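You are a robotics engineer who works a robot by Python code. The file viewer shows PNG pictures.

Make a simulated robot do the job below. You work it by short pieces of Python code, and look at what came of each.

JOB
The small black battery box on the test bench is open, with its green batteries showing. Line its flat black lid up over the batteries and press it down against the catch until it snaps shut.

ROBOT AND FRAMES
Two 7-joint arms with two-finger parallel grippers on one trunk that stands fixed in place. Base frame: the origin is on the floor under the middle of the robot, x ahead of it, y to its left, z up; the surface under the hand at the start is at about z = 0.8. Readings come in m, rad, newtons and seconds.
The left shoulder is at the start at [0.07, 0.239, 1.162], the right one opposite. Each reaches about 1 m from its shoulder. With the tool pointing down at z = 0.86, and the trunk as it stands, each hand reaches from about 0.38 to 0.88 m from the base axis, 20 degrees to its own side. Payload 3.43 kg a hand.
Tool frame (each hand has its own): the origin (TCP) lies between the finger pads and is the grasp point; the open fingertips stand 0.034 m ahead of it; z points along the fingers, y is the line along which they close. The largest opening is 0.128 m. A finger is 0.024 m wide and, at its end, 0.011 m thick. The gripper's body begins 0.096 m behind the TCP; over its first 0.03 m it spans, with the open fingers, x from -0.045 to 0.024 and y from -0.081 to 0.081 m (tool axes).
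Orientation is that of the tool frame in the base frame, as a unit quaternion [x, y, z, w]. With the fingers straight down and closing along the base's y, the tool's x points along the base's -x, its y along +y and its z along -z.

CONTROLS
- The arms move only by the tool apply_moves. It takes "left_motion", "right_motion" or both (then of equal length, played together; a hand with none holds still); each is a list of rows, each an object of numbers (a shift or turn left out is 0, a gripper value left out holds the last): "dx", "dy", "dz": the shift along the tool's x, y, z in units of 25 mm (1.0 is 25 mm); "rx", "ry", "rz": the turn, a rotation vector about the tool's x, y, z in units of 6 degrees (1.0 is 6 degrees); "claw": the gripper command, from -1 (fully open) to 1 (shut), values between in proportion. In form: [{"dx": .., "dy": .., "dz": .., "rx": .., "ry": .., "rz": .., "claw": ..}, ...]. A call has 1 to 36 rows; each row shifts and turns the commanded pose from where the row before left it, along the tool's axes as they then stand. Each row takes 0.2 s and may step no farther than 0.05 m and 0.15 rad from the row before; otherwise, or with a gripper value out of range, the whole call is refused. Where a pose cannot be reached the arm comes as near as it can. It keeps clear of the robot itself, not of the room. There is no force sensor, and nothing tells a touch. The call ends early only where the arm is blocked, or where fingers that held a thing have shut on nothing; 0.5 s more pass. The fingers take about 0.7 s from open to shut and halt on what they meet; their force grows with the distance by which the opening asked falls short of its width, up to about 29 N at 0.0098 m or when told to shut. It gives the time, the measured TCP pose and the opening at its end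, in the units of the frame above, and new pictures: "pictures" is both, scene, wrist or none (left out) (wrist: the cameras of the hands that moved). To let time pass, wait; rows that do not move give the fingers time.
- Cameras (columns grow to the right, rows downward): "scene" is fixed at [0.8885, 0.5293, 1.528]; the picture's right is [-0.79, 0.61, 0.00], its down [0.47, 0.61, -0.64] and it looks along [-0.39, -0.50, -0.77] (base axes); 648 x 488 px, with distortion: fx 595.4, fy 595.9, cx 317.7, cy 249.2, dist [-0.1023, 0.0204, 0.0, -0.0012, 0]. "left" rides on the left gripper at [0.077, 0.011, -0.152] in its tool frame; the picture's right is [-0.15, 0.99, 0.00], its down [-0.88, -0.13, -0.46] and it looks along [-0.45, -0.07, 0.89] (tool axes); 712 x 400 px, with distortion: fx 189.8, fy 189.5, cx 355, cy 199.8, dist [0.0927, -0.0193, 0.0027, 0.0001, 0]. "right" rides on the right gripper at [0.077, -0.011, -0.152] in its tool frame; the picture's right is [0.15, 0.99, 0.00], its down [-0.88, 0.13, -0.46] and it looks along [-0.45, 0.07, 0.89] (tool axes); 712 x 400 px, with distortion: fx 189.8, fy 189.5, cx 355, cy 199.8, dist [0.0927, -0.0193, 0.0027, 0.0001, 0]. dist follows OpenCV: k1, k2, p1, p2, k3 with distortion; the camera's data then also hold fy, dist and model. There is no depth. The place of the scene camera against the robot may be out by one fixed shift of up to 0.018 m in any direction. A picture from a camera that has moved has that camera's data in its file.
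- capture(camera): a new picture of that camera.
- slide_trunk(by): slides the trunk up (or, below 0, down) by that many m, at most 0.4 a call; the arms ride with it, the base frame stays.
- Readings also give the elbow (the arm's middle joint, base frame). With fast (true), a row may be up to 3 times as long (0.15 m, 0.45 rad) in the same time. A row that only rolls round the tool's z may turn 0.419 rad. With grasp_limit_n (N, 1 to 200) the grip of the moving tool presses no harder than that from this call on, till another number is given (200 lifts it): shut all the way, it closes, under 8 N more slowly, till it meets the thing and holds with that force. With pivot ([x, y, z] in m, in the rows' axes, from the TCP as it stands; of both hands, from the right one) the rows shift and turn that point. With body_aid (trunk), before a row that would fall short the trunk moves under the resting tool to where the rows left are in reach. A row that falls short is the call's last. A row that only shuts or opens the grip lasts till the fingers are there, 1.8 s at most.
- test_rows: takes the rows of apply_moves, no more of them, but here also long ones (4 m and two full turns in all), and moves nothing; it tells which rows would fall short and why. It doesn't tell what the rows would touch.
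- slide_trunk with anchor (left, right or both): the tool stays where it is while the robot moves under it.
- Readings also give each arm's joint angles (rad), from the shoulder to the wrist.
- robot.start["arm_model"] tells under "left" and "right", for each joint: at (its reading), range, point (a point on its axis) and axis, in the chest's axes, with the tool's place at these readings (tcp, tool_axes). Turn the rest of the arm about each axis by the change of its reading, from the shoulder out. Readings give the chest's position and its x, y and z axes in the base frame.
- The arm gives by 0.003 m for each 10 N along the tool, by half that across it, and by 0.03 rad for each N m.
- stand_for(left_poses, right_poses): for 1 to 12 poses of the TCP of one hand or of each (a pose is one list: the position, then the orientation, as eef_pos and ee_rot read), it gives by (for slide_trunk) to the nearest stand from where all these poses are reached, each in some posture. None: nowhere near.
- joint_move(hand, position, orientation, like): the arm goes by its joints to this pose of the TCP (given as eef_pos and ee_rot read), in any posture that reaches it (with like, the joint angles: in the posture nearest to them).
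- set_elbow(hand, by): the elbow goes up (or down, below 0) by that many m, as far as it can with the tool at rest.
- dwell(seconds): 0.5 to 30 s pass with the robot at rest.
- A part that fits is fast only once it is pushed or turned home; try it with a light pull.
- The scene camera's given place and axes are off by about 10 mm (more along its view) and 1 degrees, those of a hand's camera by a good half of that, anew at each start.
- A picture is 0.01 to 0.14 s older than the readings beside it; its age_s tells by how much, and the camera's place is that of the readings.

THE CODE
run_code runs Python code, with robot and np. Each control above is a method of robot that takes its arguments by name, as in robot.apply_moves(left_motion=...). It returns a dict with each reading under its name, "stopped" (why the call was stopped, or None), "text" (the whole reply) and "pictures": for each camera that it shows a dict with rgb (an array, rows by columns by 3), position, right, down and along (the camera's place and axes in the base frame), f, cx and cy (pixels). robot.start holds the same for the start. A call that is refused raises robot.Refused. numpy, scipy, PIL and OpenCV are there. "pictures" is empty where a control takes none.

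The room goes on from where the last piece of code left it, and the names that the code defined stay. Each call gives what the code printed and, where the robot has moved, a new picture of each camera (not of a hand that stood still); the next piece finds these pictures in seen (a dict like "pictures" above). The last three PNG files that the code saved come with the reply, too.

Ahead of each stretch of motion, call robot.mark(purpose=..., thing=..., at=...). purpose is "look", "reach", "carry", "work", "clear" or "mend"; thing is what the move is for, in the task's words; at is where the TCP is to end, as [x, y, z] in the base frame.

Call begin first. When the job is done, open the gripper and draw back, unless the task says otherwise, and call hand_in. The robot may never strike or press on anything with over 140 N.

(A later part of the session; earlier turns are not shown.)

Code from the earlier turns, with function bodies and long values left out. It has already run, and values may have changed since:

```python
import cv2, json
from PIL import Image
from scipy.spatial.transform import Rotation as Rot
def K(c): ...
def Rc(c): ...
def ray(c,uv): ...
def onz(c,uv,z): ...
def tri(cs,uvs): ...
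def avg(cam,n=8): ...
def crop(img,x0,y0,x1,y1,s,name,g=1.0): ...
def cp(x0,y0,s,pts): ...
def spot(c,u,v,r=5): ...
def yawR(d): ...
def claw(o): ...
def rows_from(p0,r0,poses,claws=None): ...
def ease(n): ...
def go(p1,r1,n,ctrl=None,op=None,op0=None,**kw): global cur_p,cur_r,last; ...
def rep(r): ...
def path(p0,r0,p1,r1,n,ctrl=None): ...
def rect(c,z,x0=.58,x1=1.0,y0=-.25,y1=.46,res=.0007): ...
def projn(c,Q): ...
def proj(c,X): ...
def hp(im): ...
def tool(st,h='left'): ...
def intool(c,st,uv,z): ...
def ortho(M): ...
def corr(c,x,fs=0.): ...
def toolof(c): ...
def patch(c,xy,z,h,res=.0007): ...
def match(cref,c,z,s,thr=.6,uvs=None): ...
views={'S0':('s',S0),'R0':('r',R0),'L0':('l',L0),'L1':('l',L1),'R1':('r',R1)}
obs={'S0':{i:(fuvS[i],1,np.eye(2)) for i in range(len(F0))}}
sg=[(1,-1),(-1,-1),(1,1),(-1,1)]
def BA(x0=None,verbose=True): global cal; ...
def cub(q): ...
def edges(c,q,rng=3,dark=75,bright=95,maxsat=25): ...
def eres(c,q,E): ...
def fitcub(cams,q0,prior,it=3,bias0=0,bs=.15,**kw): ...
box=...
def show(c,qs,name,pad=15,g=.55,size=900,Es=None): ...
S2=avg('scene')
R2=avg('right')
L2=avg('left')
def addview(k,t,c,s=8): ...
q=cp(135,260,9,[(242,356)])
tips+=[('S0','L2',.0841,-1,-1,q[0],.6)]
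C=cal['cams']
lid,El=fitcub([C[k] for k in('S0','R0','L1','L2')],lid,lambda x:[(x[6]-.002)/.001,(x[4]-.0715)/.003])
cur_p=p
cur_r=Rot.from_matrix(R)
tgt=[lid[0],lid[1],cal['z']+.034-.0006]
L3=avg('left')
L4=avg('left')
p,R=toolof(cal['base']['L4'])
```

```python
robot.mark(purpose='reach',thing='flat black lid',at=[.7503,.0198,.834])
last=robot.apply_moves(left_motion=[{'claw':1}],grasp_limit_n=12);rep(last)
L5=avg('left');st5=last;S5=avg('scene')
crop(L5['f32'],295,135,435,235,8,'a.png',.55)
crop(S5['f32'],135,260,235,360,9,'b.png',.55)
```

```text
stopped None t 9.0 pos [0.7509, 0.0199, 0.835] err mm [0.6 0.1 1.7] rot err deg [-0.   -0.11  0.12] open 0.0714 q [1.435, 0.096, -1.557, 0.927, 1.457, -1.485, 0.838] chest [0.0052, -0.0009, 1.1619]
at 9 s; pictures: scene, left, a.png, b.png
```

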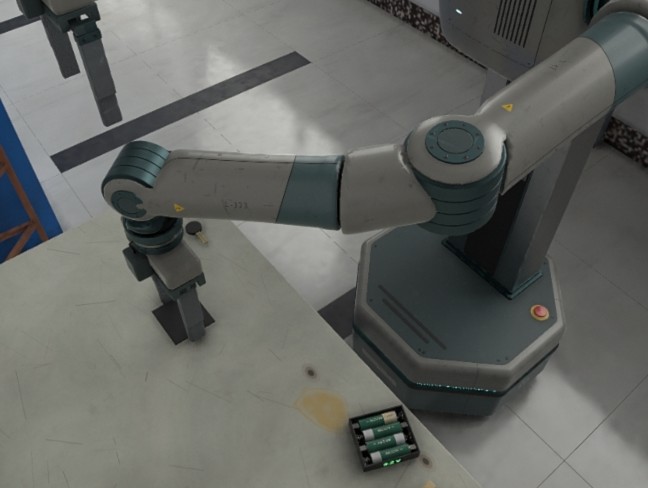

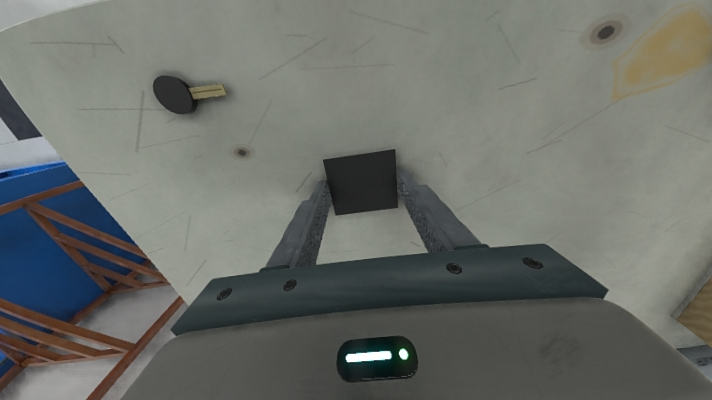

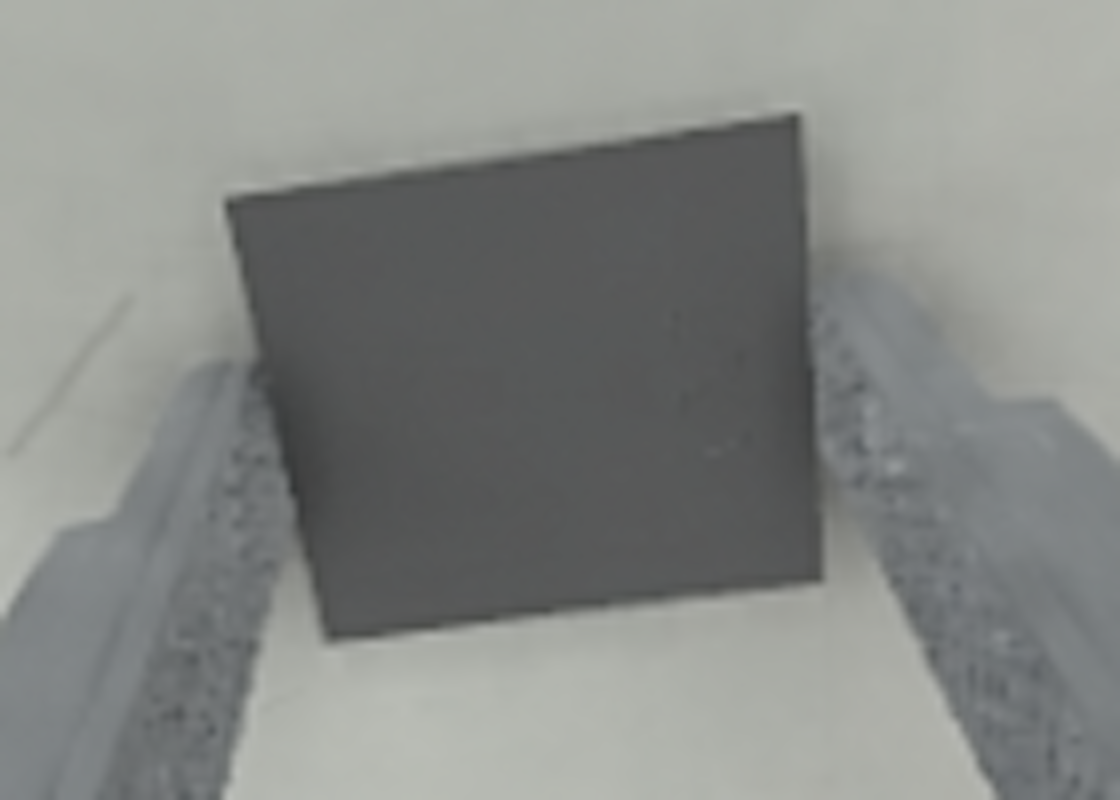

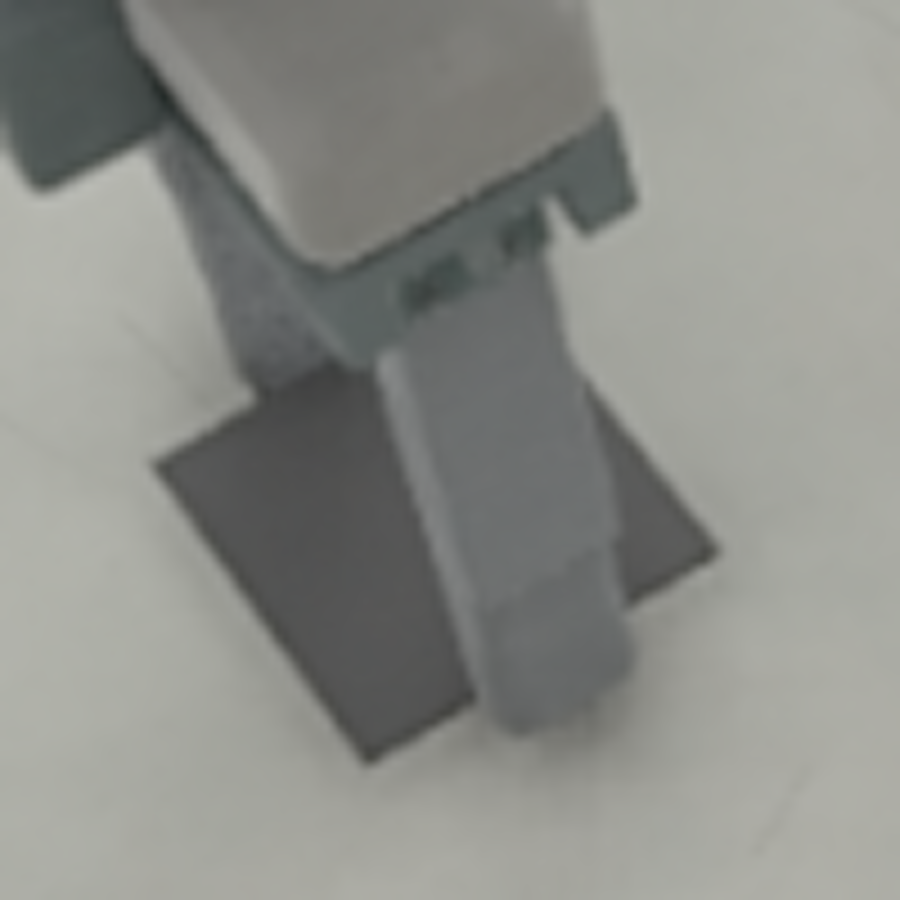

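```python
C=cal['cams']
box,Eb=fitcub([C[k] for k in('S0','R0','L0','L1')],box,lambda x:[(x[2]-x[6]-cal['z'])/.001])
byaw=np.degrees(box[3])-90
hov=[float(box[0]),float(box[1]),.865]
robot.mark(purpose='carry',thing='flat black lid',at=hov)
go(cur_p+[0,0,.02],cur_r,4)
L6=avg('left');st6=last
def dm(c): return c['f32'][140:225,315:410].mean(2)<55
iou=(dm(L5)&dm(L6)).sum()/(dm(L5)|dm(L6)).sum();print('iou',iou)
crop(L6['f32'],295,135,435,235,8,'a.png',.55)
if iou>.93 and last['left_opening']>.067:
    go(hov,yawR(byaw),18,ctrl=[[.745,.04,.90],[.655,.31,.895]])
    L7=avg('left');S7=avg('scene');R7=avg('right');st7=last
    crop(L7['f32'],295,125,435,235,8,'b.png',.55)
    crop(R7['f32'],570,90,690,190,8,'c.png',.55)
```

```text
fit [646.5 338.2 814.1] yaw 157.28 size [71.4 65.3 15.8] tilt [] bias -0.01 sd [ 0.1  0.1  0.1  2.1  0.2  0.3  0.3 62. ]
   [(59, 0.11), (86, 0.09), (63, 0.11), (43, 0.08)]
stopped None t 10.2 pos [0.7502, 0.0207, 0.8537] err mm [-0.1  0.9  0.4] rot err deg [-0.   -0.11  0.23] open 0.0714 q [1.459, 0.103, -1.541, 0.948, 1.464, -1.515, 0.846] chest [0.0066, -0.0002, 1.162]
iou 0.9658489658489658
stopped stopped in row 12 (left hand): the held thing left the tool; the commanded pose is now the measured one t 13.3 pos [0.6736, 0.2476, 0.8837] err mm [ 27.1 -90.6  18.7] rot err deg [ -0.03  -0.16 -18.35] open 0.0478 q [1.492, 0.679, -1.538, 1.539, 1.503, -1.546, 1.714] chest [0.0063, -0.0004, 1.1589]
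at 15 s; pictures: scene, left, a.png, b.png, c.png
```

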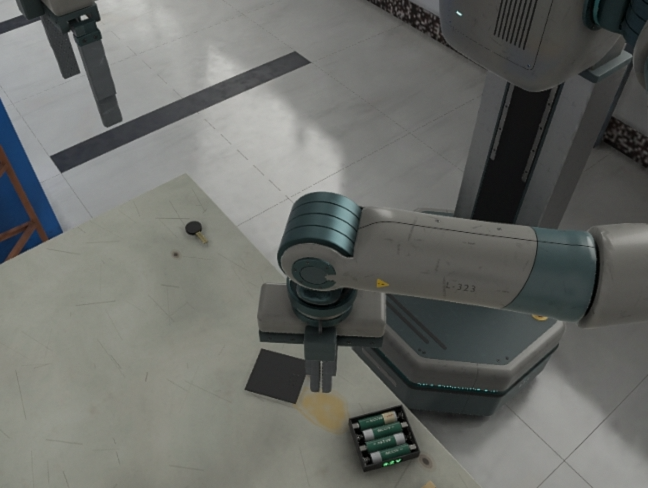

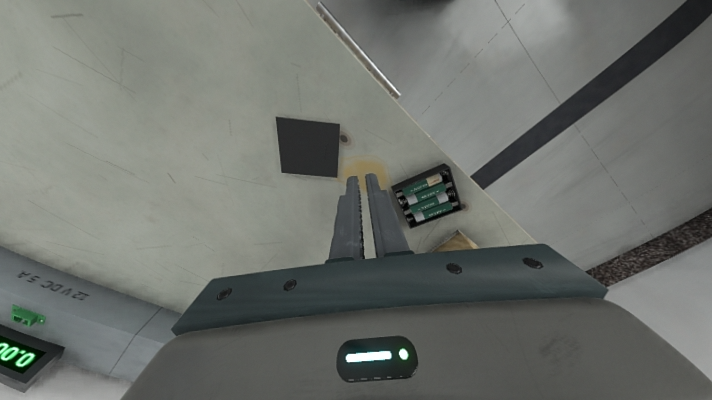

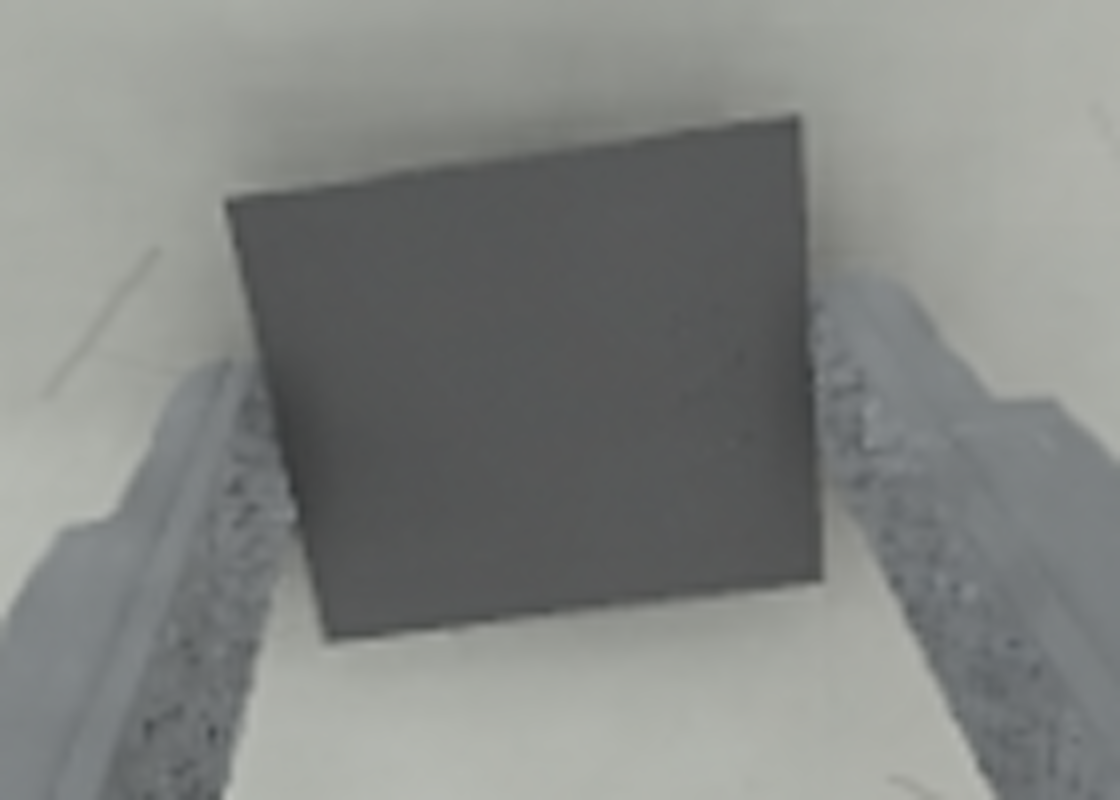

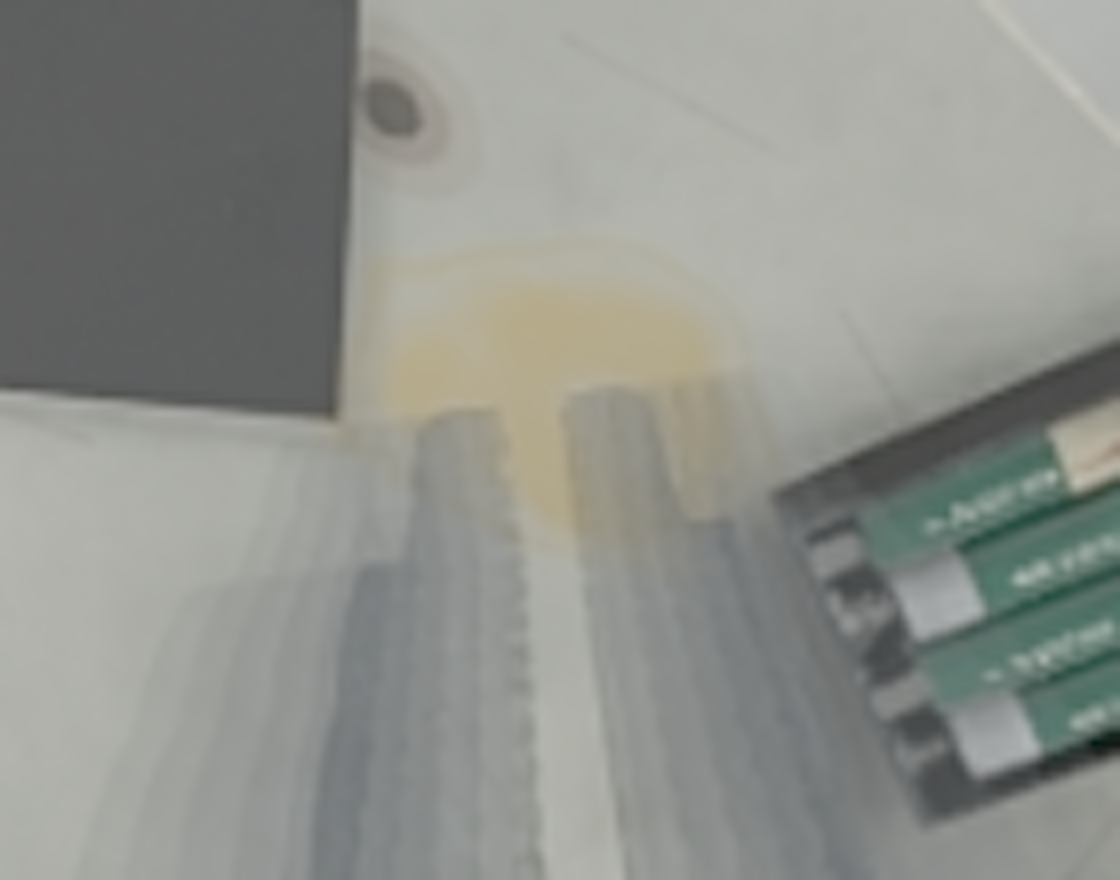

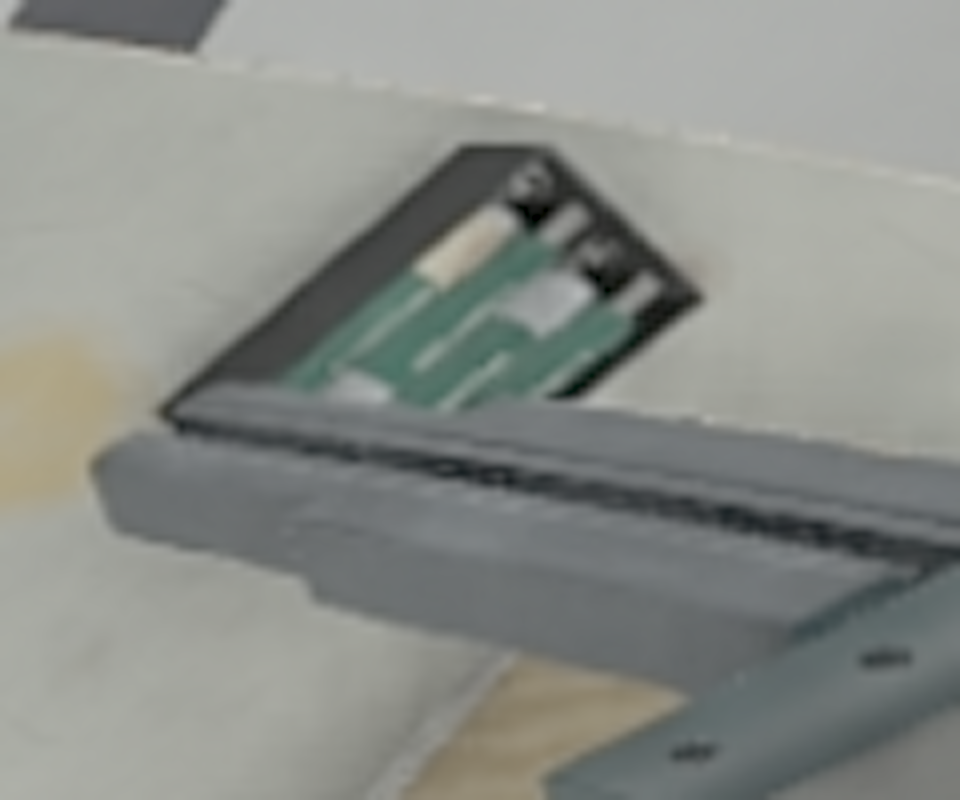

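```python
L8=avg('left',12);S8=avg('scene',12);R8=avg('right')
addview('L5','l',L5);addview('L6','l',L6);addview('L8','l',L8);addview('R8','r',R8);BA(cal['x']);C=cal['cams']
for k in('L4','L5','L6'):
    p,R=toolof(cal['base'][k])
    q0=np.r_[p[0],p[1],p[2]-.0343,np.pi/2,.0717,.0657,.0018,0,0]
    q,E=fitcub([C[k]],q0,lambda x:[(x[4]-.0717)/1e-5,(x[5]-.0657)/1e-5,(x[6]-.0018)/1e-5],bias0=-.06,bs=.001,bright=70)
    print(k,'in tool',(R.T@(q[:3]-p)*1e3).round(2),np.degrees((Rot.from_matrix(R).inv()*Rot.from_euler('z',q[3])*Rot.from_rotvec([q[7],q[8],0])).apply([0,0,1])).round(2))
print(onz(C['S0'],[(262,349),(309,359),(296,404),(245,390)],.8))
crop(S8['f32'],230,335,345,420,9,'a.png',.45)
crop(L8['f32'],260,100,480,240,5,'b.png',.45)
def stretch(c,x0,y0,x1,y1,s):
    g=c['f32'][y0:y1,x0:x1].mean(2);m=np.median(g[g<60]);return cv2.resize(np.clip(128+(g-m)*18,0,255).astype(np.uint8),None,fx=s,fy=s,interpolation=cv2.INTER_CUBIC)
Image.fromarray(np.hstack([stretch(L8,268,105,358,190,6),stretch(L2,315,140,405,225,6)])).save('c.png')
```

```text
L5 15
L6 19
L8 11
R8 21
s [-6.3  1.1  9.4] [0.58 0.02 0.24] 0.0014
r [ 0.6 -1.2 13.4] [ 0.39 -0.17  0.08] 0.0028
l [-8.3 -1.  -0.7] [-0.15  0.14  0.  ] 0.0019
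z 0.7984 +- 0.0006 hw 0.0112
{'S0': (33, 0.25), 'R0': (25, 0.13), 'L0': (16, 0.24), 'L1': (25, 0.16), 'R1': (22, 0.15), 'L2': (17, 0.24), 'R2': (16, 0.16), 'L3': (15, 0.19), 'L4': (15, 0.17), 'L5': (15, 0.23), 'L6': (19, 0.18), 'L8': (11, 0.15), 'R8': (21, 0.12), 'tips': (17, 0.74), 'prior': (48, 0.6)}
R0 [ 0.4 -0.1 -0.1] [0.04 0.06 0.03]
L0 [-0.   0.1  0.1] [-0.01  0.02 -0.04]
L1 [-0.5 -0.1 -0.3] [ 0.04 -0.05 -0.01]
R1 [-0.2  0.1  0.2] [-0.02 -0.04 -0.03]
L2 [ 0.3  0.3 -0.5] [-0.03  0.01  0.05]
R2 [-0.2  0.1  0.2] [-0.02 -0.04 -0.02]
L3 [ 0.2  0.  -0. ] [-0.01  0.05 -0.08]
L4 [ 0.1 -0.7 -0.1] [ 0.06 -0.    0.08]
L5 [ 0.2 -0.  -0.3] [-0.02  0.01  0.01]
L6 [-0.5  0.1  0.6] [-0.02 -0.05 -0.04]
L8 [-0.2  0.3  0.4] [-0.02  0.02 -0.02]
R8 [ 0.1 -0.1 -0.2] [0.02 0.02 0.03]
fit [750.3  19.8 800.3] yaw 90.02 size [71.7 65.7  1.8] tilt [-0.09 -0.41] bias -0.06 sd [0.1 0.1 0.2 2.  0.  0.  0.  4.1 6.5 1. ]
   [(138, 0.05)]
L4 in tool [-0.23 -0.15 34.16] [  0.12  -0.42 -57.29]
fit [750.3  20.1 800.1] yaw 90.0 size [71.7 65.7  1.8] tilt [ 0.06 -0.23] bias -0.06 sd [0.1 0.1 0.3 2.1 0.  0.  0.  4.4 6.7 1. ]
   [(125, 0.06)]
L5 in tool [-0.21 -0.07 34.17] [-5.00e-02 -2.90e-01 -5.73e+01]
fit [750.5  20.4 820.1] yaw 90.11 size [71.7 65.7  1.8] tilt [ 0.19 -0.23] bias -0.06 sd [0.1 0.1 0.3 2.1 0.  0.  0.  4.5 6.7 1. ]
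   [(109, 0.07)]
L6 in tool [-0.31 -0.05 34.14] [ -0.27  -0.23 -57.29]
[[0.69046837 0.13663372 0.8       ]
 [0.64857751 0.18933694 0.8       ]
 [0.7026029  0.23204478 0.8       ]
 [0.7440101  0.17442561 0.8       ]]
at 15 s; pictures: a.png, b.png, c.png
```

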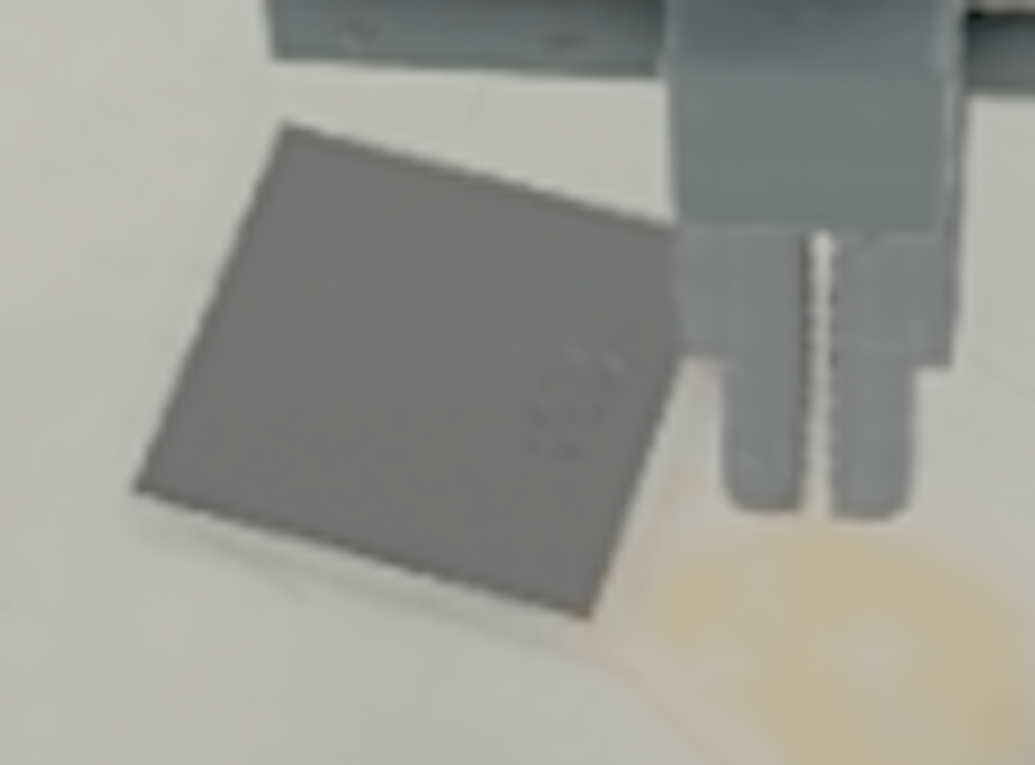

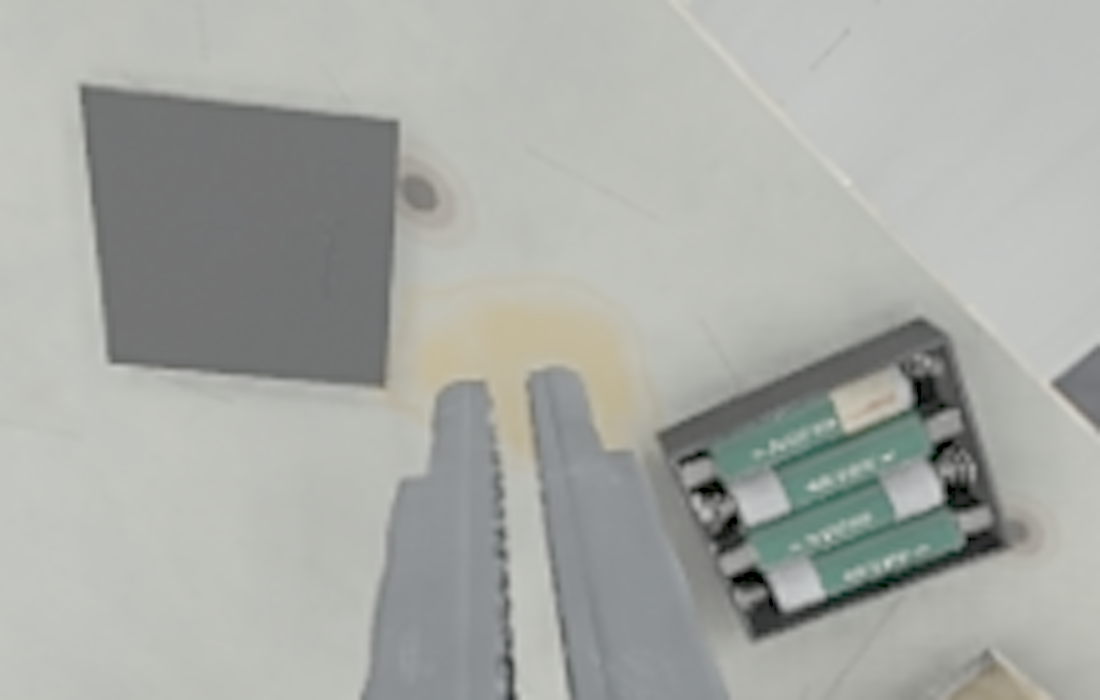

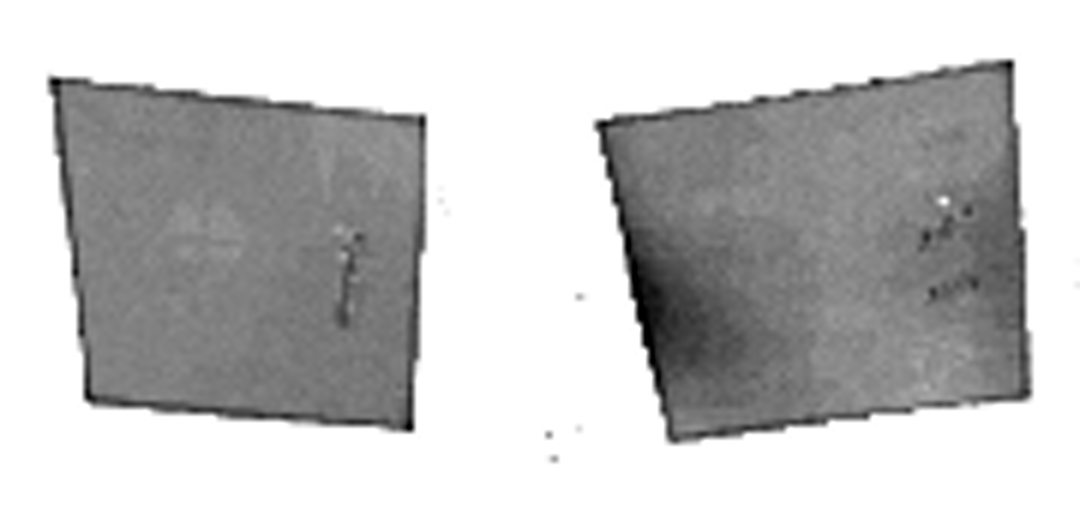

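```python
lid2,E=fitcub([C['L8'],corr(S8,cal['m']['s'],cal['fs']['s']),C['R8']],[.696,.184,.8,np.radians(126),.0717,.0657,.0018],lambda x:[(x[6]-.0018)/.0005,(x[4]-.0717)/.001,(x[5]-.0657)/.001],it=4)
box,Eb=fitcub([C[k] for k in('S0','R0','L0','L1','L8')],box,lambda x:[(x[2]-x[6]-cal['z'])/.001])
assert abs(lid2[4]-.0717)<.001 and min(len(e) for e in E[:2])>60
p,R=toolof(cal['base']['L8']);print(p);cur_p=p;cur_r=Rot.from_matrix(R)
tgt=[float(lid2[0]),float(lid2[1]),.8332]
robot.mark(purpose='mend',thing='flat black lid',at=tgt)
go(tgt,yawR(np.degrees(lid2[3])-90),12,ctrl=[[tgt[0],tgt[1],.885],[tgt[0],tgt[1],.875]],op=.086)
L9=avg('left');st9=last
addview('L9','l',L9);BA(cal['x'],False);p,R=toolof(cal['base']['L9']);print(p,R.round(4),toolof(cal['base']['L4'])[0])
crop(L9['f32'],295,135,435,235,8,'a.png',.55)
```

```text
fit [696.6 182.4 800.1] yaw 125.31 size [71.9 66.   1.7] tilt [] bias -0.1 sd [ 0.   0.   0.2  1.3  0.2  0.2  0.3 86.5]
   [(144, 0.09), (115, 0.07), (88, 0.06)]
fit [645.9 338.1 814.2] yaw 157.27 size [71.6 65.5 15.7] tilt [] bias -0.07 sd [ 0.1  0.1  0.1  1.8  0.2  0.2  0.2 60.4]
   [(58, 0.15), (85, 0.07), (64, 0.11), (43, 0.08), (68, 0.1)]
[0.67382747 0.24790994 0.88513269]
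stopped None t 18.4 pos [0.6967, 0.1832, 0.834] err mm [0.1 0.8 0.8] rot err deg [0.11 0.03 0.33] open 0.0856 q [1.433, 0.517, -1.566, 1.398, 1.459, -1.485, 1.508] chest [0.0054, 0.0007, 1.1574]
L9 10
[0.69700498 0.18298368 0.83460779] [[-8.138e-01 -5.812e-01 -1.800e-03]
 [-5.812e-01  8.138e-01 -1.100e-03]
 [ 2.100e-03  2.000e-04 -1.000e+00]] [0.75004583 0.01994065 0.83439875]
at 18 s; pictures: scene, left, a.png
```

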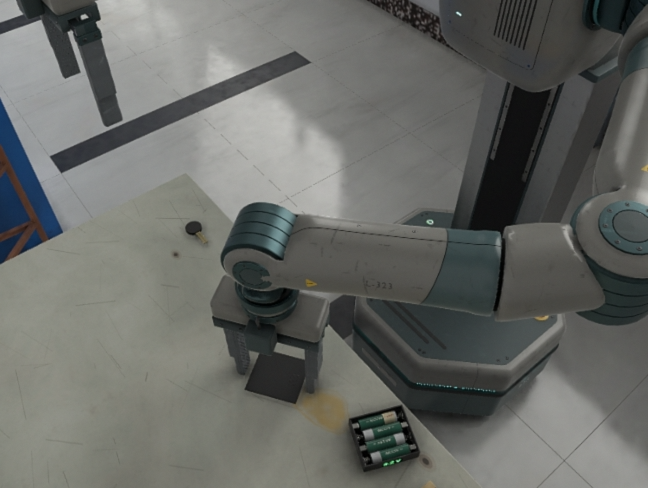

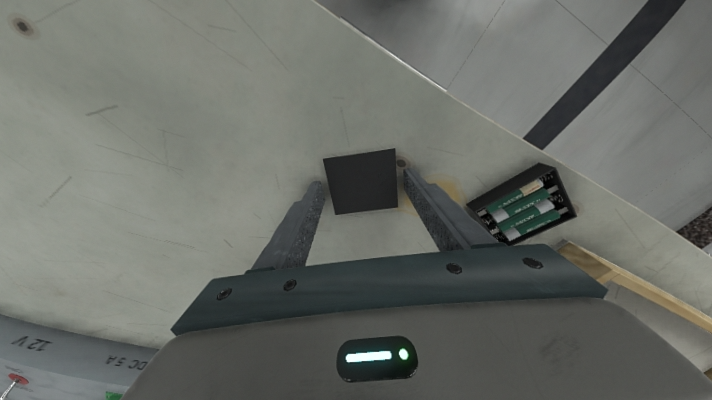

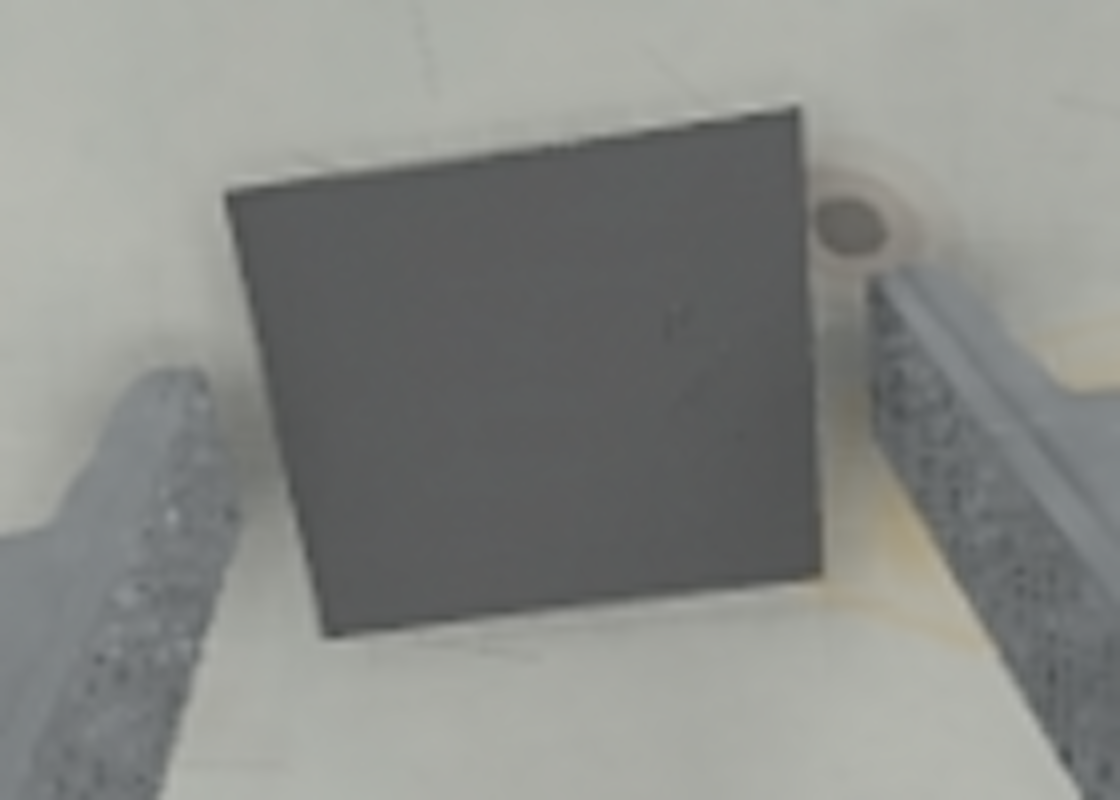

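```python
C=cal['cams']
def lidtool(k,**kw):
    p,R=toolof(cal['base'][k])
    q0=np.r_[p+R@[0,0,.0342],np.arctan2(R[1,1],R[0,1]),.0717,.0657,.0018,0,0]
    q,E=fitcub([cal['cams'][k]],q0,lambda x:[(x[4]-.0717)/1e-5,(x[5]-.0657)/1e-5,(x[6]-.0018)/1e-5],bias0=-.06,bs=.001,bright=70,**kw)
    print(k,'in tool',(R.T@(q[:3]-p)*1e3).round(2),np.degrees((Rot.from_matrix(R).inv()*Rot.from_euler('z',q[3])*Rot.from_rotvec([q[7],q[8],0])).apply([0,0,1])).round(2))
    return q,E
lidtool('L4');lidtool('L9')
L9b=avg('left',24)
crop(L9b['f32'],460,155,585,250,9,'a.png',.4)
crop(L8['f32'],385,155,470,235,12,'b.png',.4)
S9=avg('scene',16);crop(S9['f32'],222,335,340,420,9,'c.png',.55)
```

```text
fit [750.3  19.8 800.2] yaw 90.03 size [71.7 65.7  1.8] tilt [-0.07 -0.4 ] bias -0.06 sd [0.1 0.1 0.2 2.  0.  0.  0.  4.1 6.5 1. ]
   [(138, 0.05)]
L4 in tool [-0.23 -0.15 34.15] [  0.1   -0.41 -57.29]
fit [696.5 182.6 800.5] yaw 125.48 size [71.7 65.7  1.8] tilt [ 0.02 -0.4 ] bias -0.06 sd [0.1 0.1 0.2 2.  0.  0.  0.  4.2 6.6 1. ]
   [(144, 0.05)]
L9 in tool [ 0.57 -0.07 34.11] [  0.1   -0.39 -57.29]
at 18 s; pictures: a.png, b.png, c.png
```

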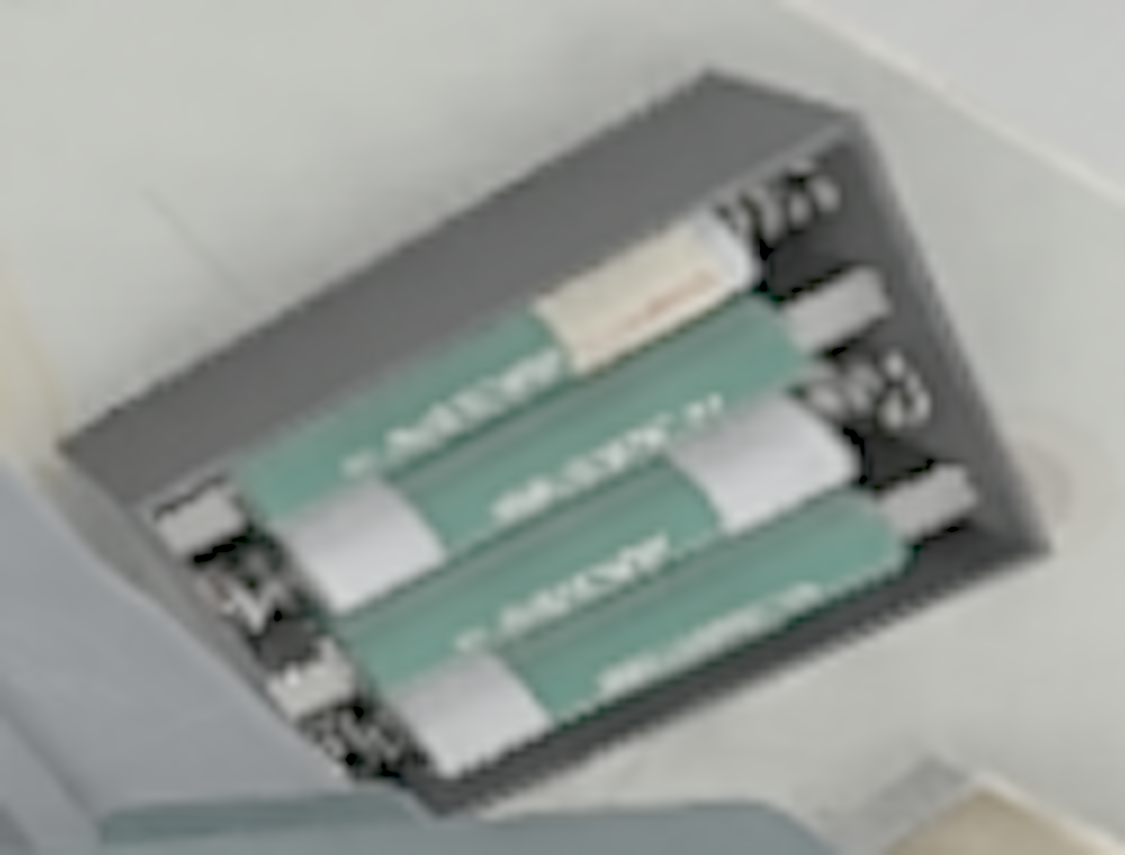

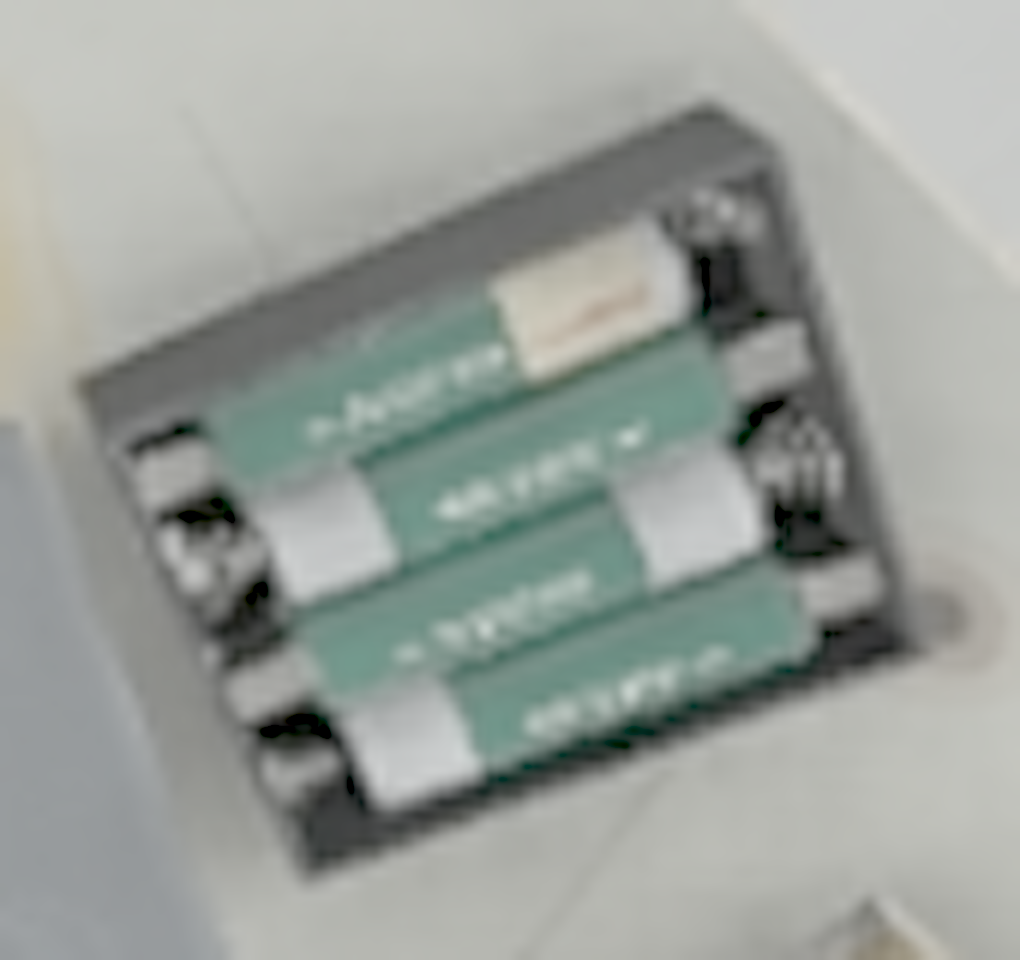

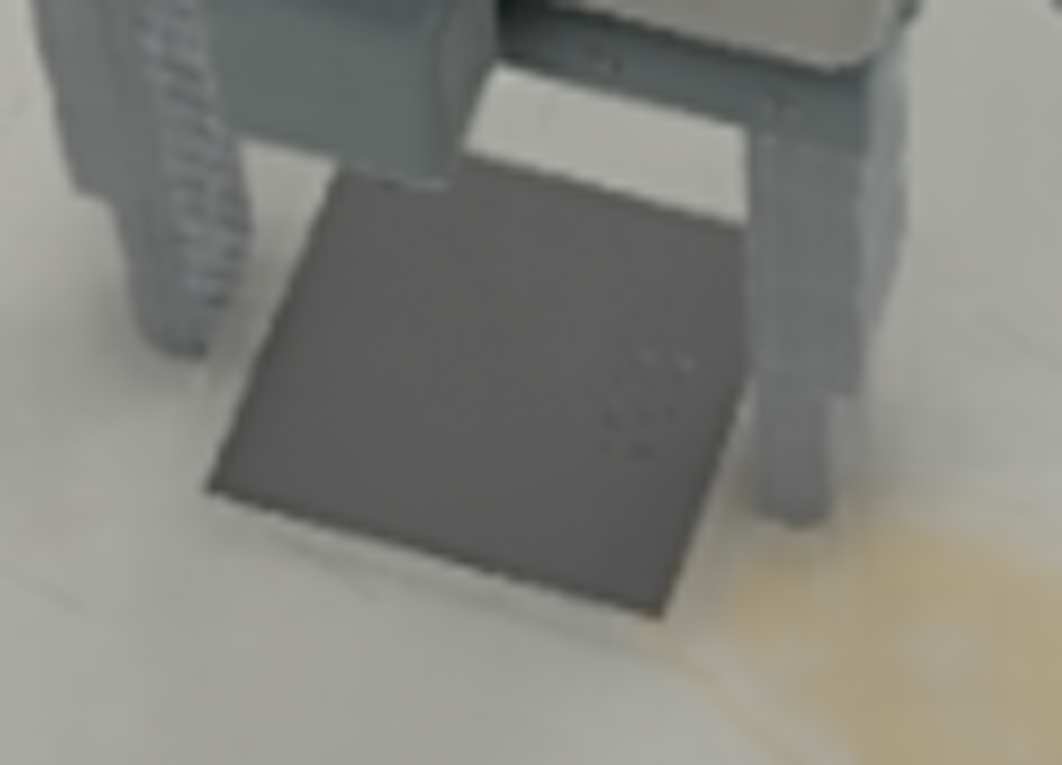

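```python
robot.mark(purpose='mend',thing='flat black lid',at=[.6966,.1824,.834])
last=robot.apply_moves(left_motion=[{'claw':1}],grasp_limit_n=7);rep(last)
L10=avg('left');addview('L10','l',L10);BA(cal['x'],False);lidtool('L10');C=cal['cams']
crop(L10['f32'],295,135,435,235,8,'a.png',.55)
box,Eb=fitcub([C[k] for k in('S0','R0','L0','L1','L8','L9')],box,lambda x:[(x[2]-x[6]-cal['z'])/.001])
byaw=np.degrees(box[3])-90
hov=[float(box[0]),float(box[1]),.857]
ctrl=[[cur_p[0],cur_p[1],.866],[cur_p[0]-.008,cur_p[1]+.025,.862]]
ps=path(cur_p,cur_r,hov,yawR(byaw),20,ctrl)
print([(round(float(np.linalg.norm(q[:2]-box[:2])),3),round(float(q[2]),4)) for q,_ in ps])
if .069<last['left_opening']<.0725:
    robot.mark(purpose='carry',thing='flat black lid',at=hov)
    go(hov,yawR(byaw),20,ctrl=ctrl)
    L11=avg('left');S11=avg('scene');R11=avg('right');st11=last
    crop(L11['f32'],295,125,435,235,8,'a.png',.45)
    crop(S11['f32'],330,385,450,488,8,'b.png',.45)
    crop(R11['f32'],570,90,690,190,8,'c.png',.45)
```

```text
stopped None t 19.8 pos [0.6968, 0.1828, 0.834] err mm [0.2 0.4 0.8] rot err deg [0.   0.   0.22] open 0.0716 q [1.433, 0.517, -1.566, 1.398, 1.459, -1.485, 1.506] chest [0.0053, 0.0006, 1.1573]
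L10 11
fit [697.1 182.1 800.2] yaw 125.46 size [71.7 65.7  1.8] tilt [ 0.01 -0.26] bias -0.06 sd [0.1 0.1 0.3 2.2 0.  0.  0.  4.9 7.  1. ]
   [(123, 0.06)]
L10 in tool [ 0.13 -0.09 34.09] [  0.13  -0.29 -57.29]
fit [645.8 338.1 814.9] yaw 157.03 size [71.8 65.2 16.9] tilt [] bias -0.24 sd [ 0.   0.1  0.1  1.4  0.1  0.2  0.2 55.5]
   [(58, 0.16), (87, 0.1), (62, 0.15), (43, 0.19), (66, 0.1), (90, 0.16)]
[(0.164, 0.8345), (0.164, 0.8382), (0.162, 0.8439), (0.158, 0.8506), (0.151, 0.8556), (0.14, 0.8583), (0.129, 0.8597), (0.116, 0.8603), (0.103, 0.8603), (0.09, 0.8601), (0.076, 0.8598), (0.063, 0.8594), (0.05, 0.8589), (0.039, 0.8585), (0.028, 0.858), (0.019, 0.8577), (0.011, 0.8574), (0.005, 0.8572), (0.001, 0.857), (0.0, 0.857)]
stopped None t 24.8 pos [0.6473, 0.3375, 0.8567] err mm [ 1.5 -0.6 -0.3] rot err deg [ 0.1   0.06 -0.03] open 0.0716 q [1.457, 0.855, -1.553, 1.6, 1.491, -1.501, 1.916] chest [0.0056, 0.0001, 1.1554]
at 25 s; pictures: scene, left, a.png, b.png, c.png
```

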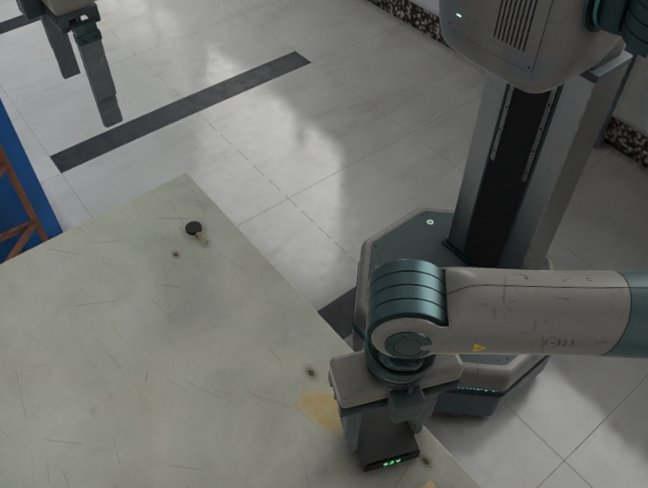

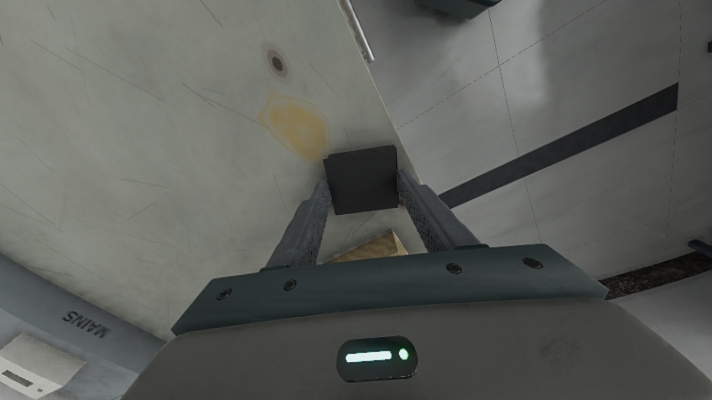

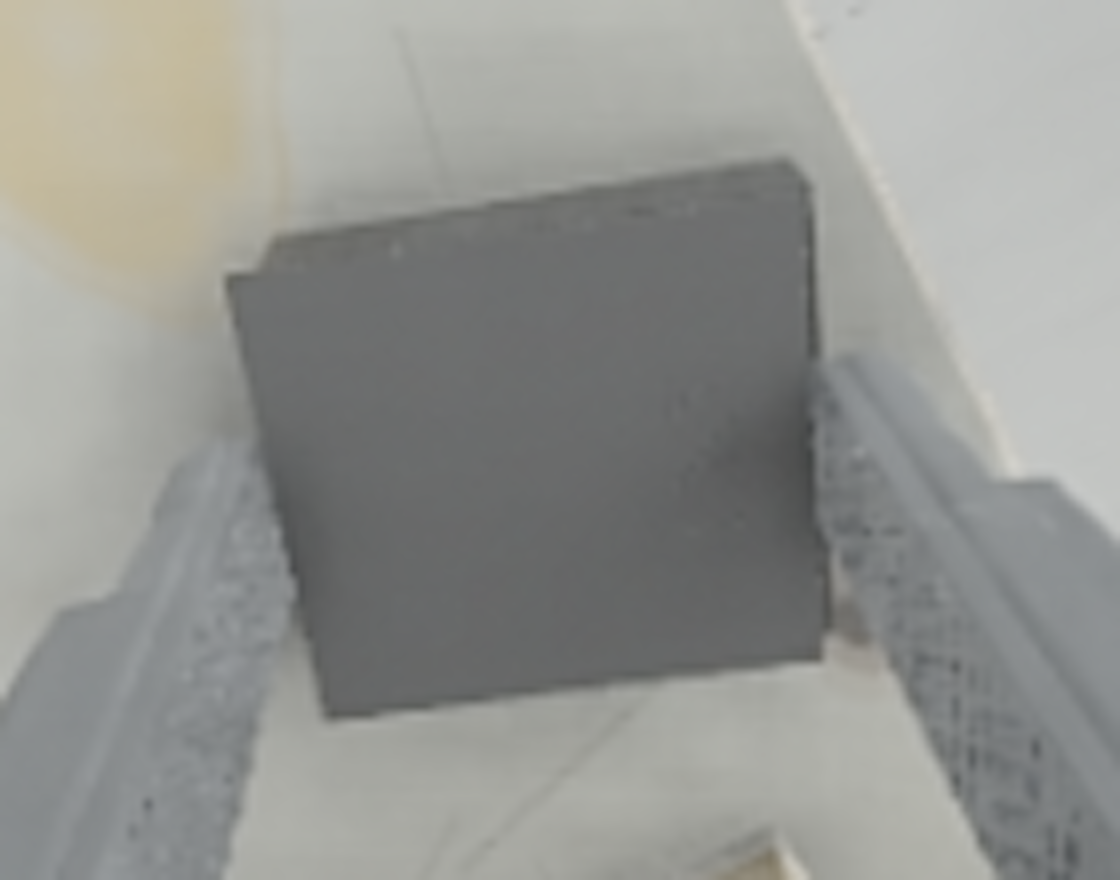

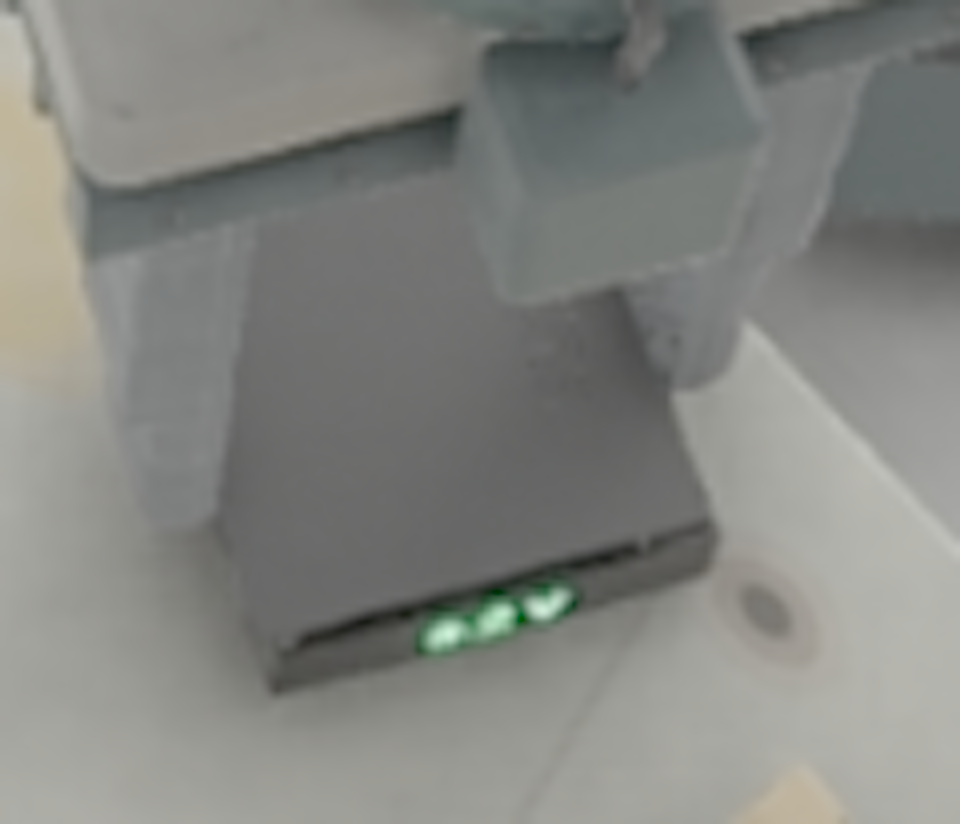

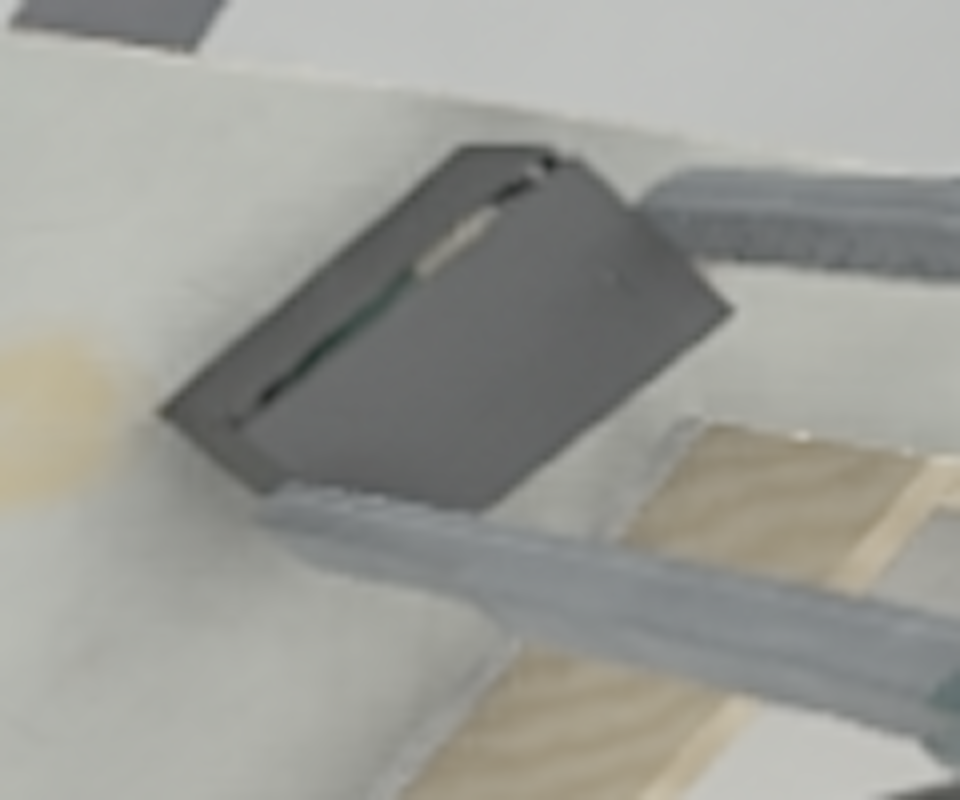

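```python
addview('L11','l',L11);addview('R11','r',R11);BA(cal['x'],False);C=cal['cams']
Sc=lambda S: corr(S,cal['m']['s'],cal['fs']['s'])
box,Eb=fitcub([C[k] for k in('S0','R0','L0','L1','L8')],box,lambda x:[(x[2]-x[6]-cal['z'])/.001])
q10,_=lidtool('L10');p10,R10=toolof(cal['base']['L10']);inT=R10.T@(q10[:3]-p10);dyaw=q10[3]-np.arctan2(R10[1,1],R10[0,1])
p,R=toolof(cal['base']['L11']);print(p,R.round(4),cal['pn']['L11'])
lq=np.r_[p+R@inT,np.arctan2(R[1,1],R[0,1])+dyaw,.0717,.0657,.0018]
print('lid',lq[:3],np.degrees(lq[3]),'box',box[:3],np.degrees(box[3]),'offset in tool',R.T@(box[:3]-lq[:3])*1e3)
show(C['L11'],[box,lq],'a.png',g=.45,pad=8);show(Sc(S11),[box,lq],'b.png',g=.45,pad=8);show(C['R11'],[box,lq],'c.png',g=.45,pad=8)
def edgeoff(c,q,**kw):
    E=edges(c,q,rng=1.5,**kw);r=eres(c,q,E);d={}
    for e,v in zip(E,r): d.setdefault((int(e[0]),int(e[1])),[]).append(v)
    return {k:(len(v),round(float(np.median(v)),2)) for k,v in d.items()}
for nm,c in(('L',C['L11']),('S',Sc(S11)),('R',C['R11'])): print(nm,'box',edgeoff(c,box,bright=75),'lid',edgeoff(c,lq,bright=75))
```

```text
L11 8
R11 25
fit [645.5 338.7 814.3] yaw 157.3 size [71.8 65.3 16.1] tilt [] bias -0.09 sd [ 0.   0.1  0.1  1.8  0.2  0.2  0.2 61.7]
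   [(61, 0.17), (88, 0.07), (64, 0.11), (44, 0.09), (68, 0.1)]
fit [696.8 182.3 800.4] yaw 125.49 size [71.7 65.7  1.8] tilt [ 0.01 -0.27] bias -0.06 sd [0.1 0.1 0.3 2.2 0.  0.  0.  4.9 7.  1. ]
   [(122, 0.06)]
L10 in tool [ 0.28 -0.07 33.89] [  0.12  -0.27 -57.29]
[0.64781346 0.33704481 0.85702241] [[-3.933e-01 -9.194e-01  7.000e-04]
 [-9.194e-01  3.933e-01 -2.600e-03]
 [ 2.100e-03 -1.700e-03 -1.000e+00]] [-0.00158733 -0.00041018 -0.00062135  0.00098815 -0.00160216 -0.00038233]
lid [0.64779378 0.33667514 0.82313818] 156.91807283038207 box [0.64548566 0.33866864 0.81430284] 157.3008718782119 offset in tool [-0.94379763  2.92121818  8.82838825]
L box {(7, 6): (43, 0.02), (2, 1): (13, 0.07)} lid {(0, 3): (10, -0.06), (7, 6): (3, -0.09), (2, 1): (13, 1.29), (1, 0): (42, -0.12)}
S box {(2, 1): (11, -0.02)} lid {(2, 1): (9, 0.58)}
R box {(7, 6): (34, -0.07), (6, 2): (7, -0.09), (2, 1): (9, 1.68)} lid {(2, 1): (9, -0.09), (1, 0): (26, -0.33)}
at 25 s; pictures: a.png, b.png, c.png
```

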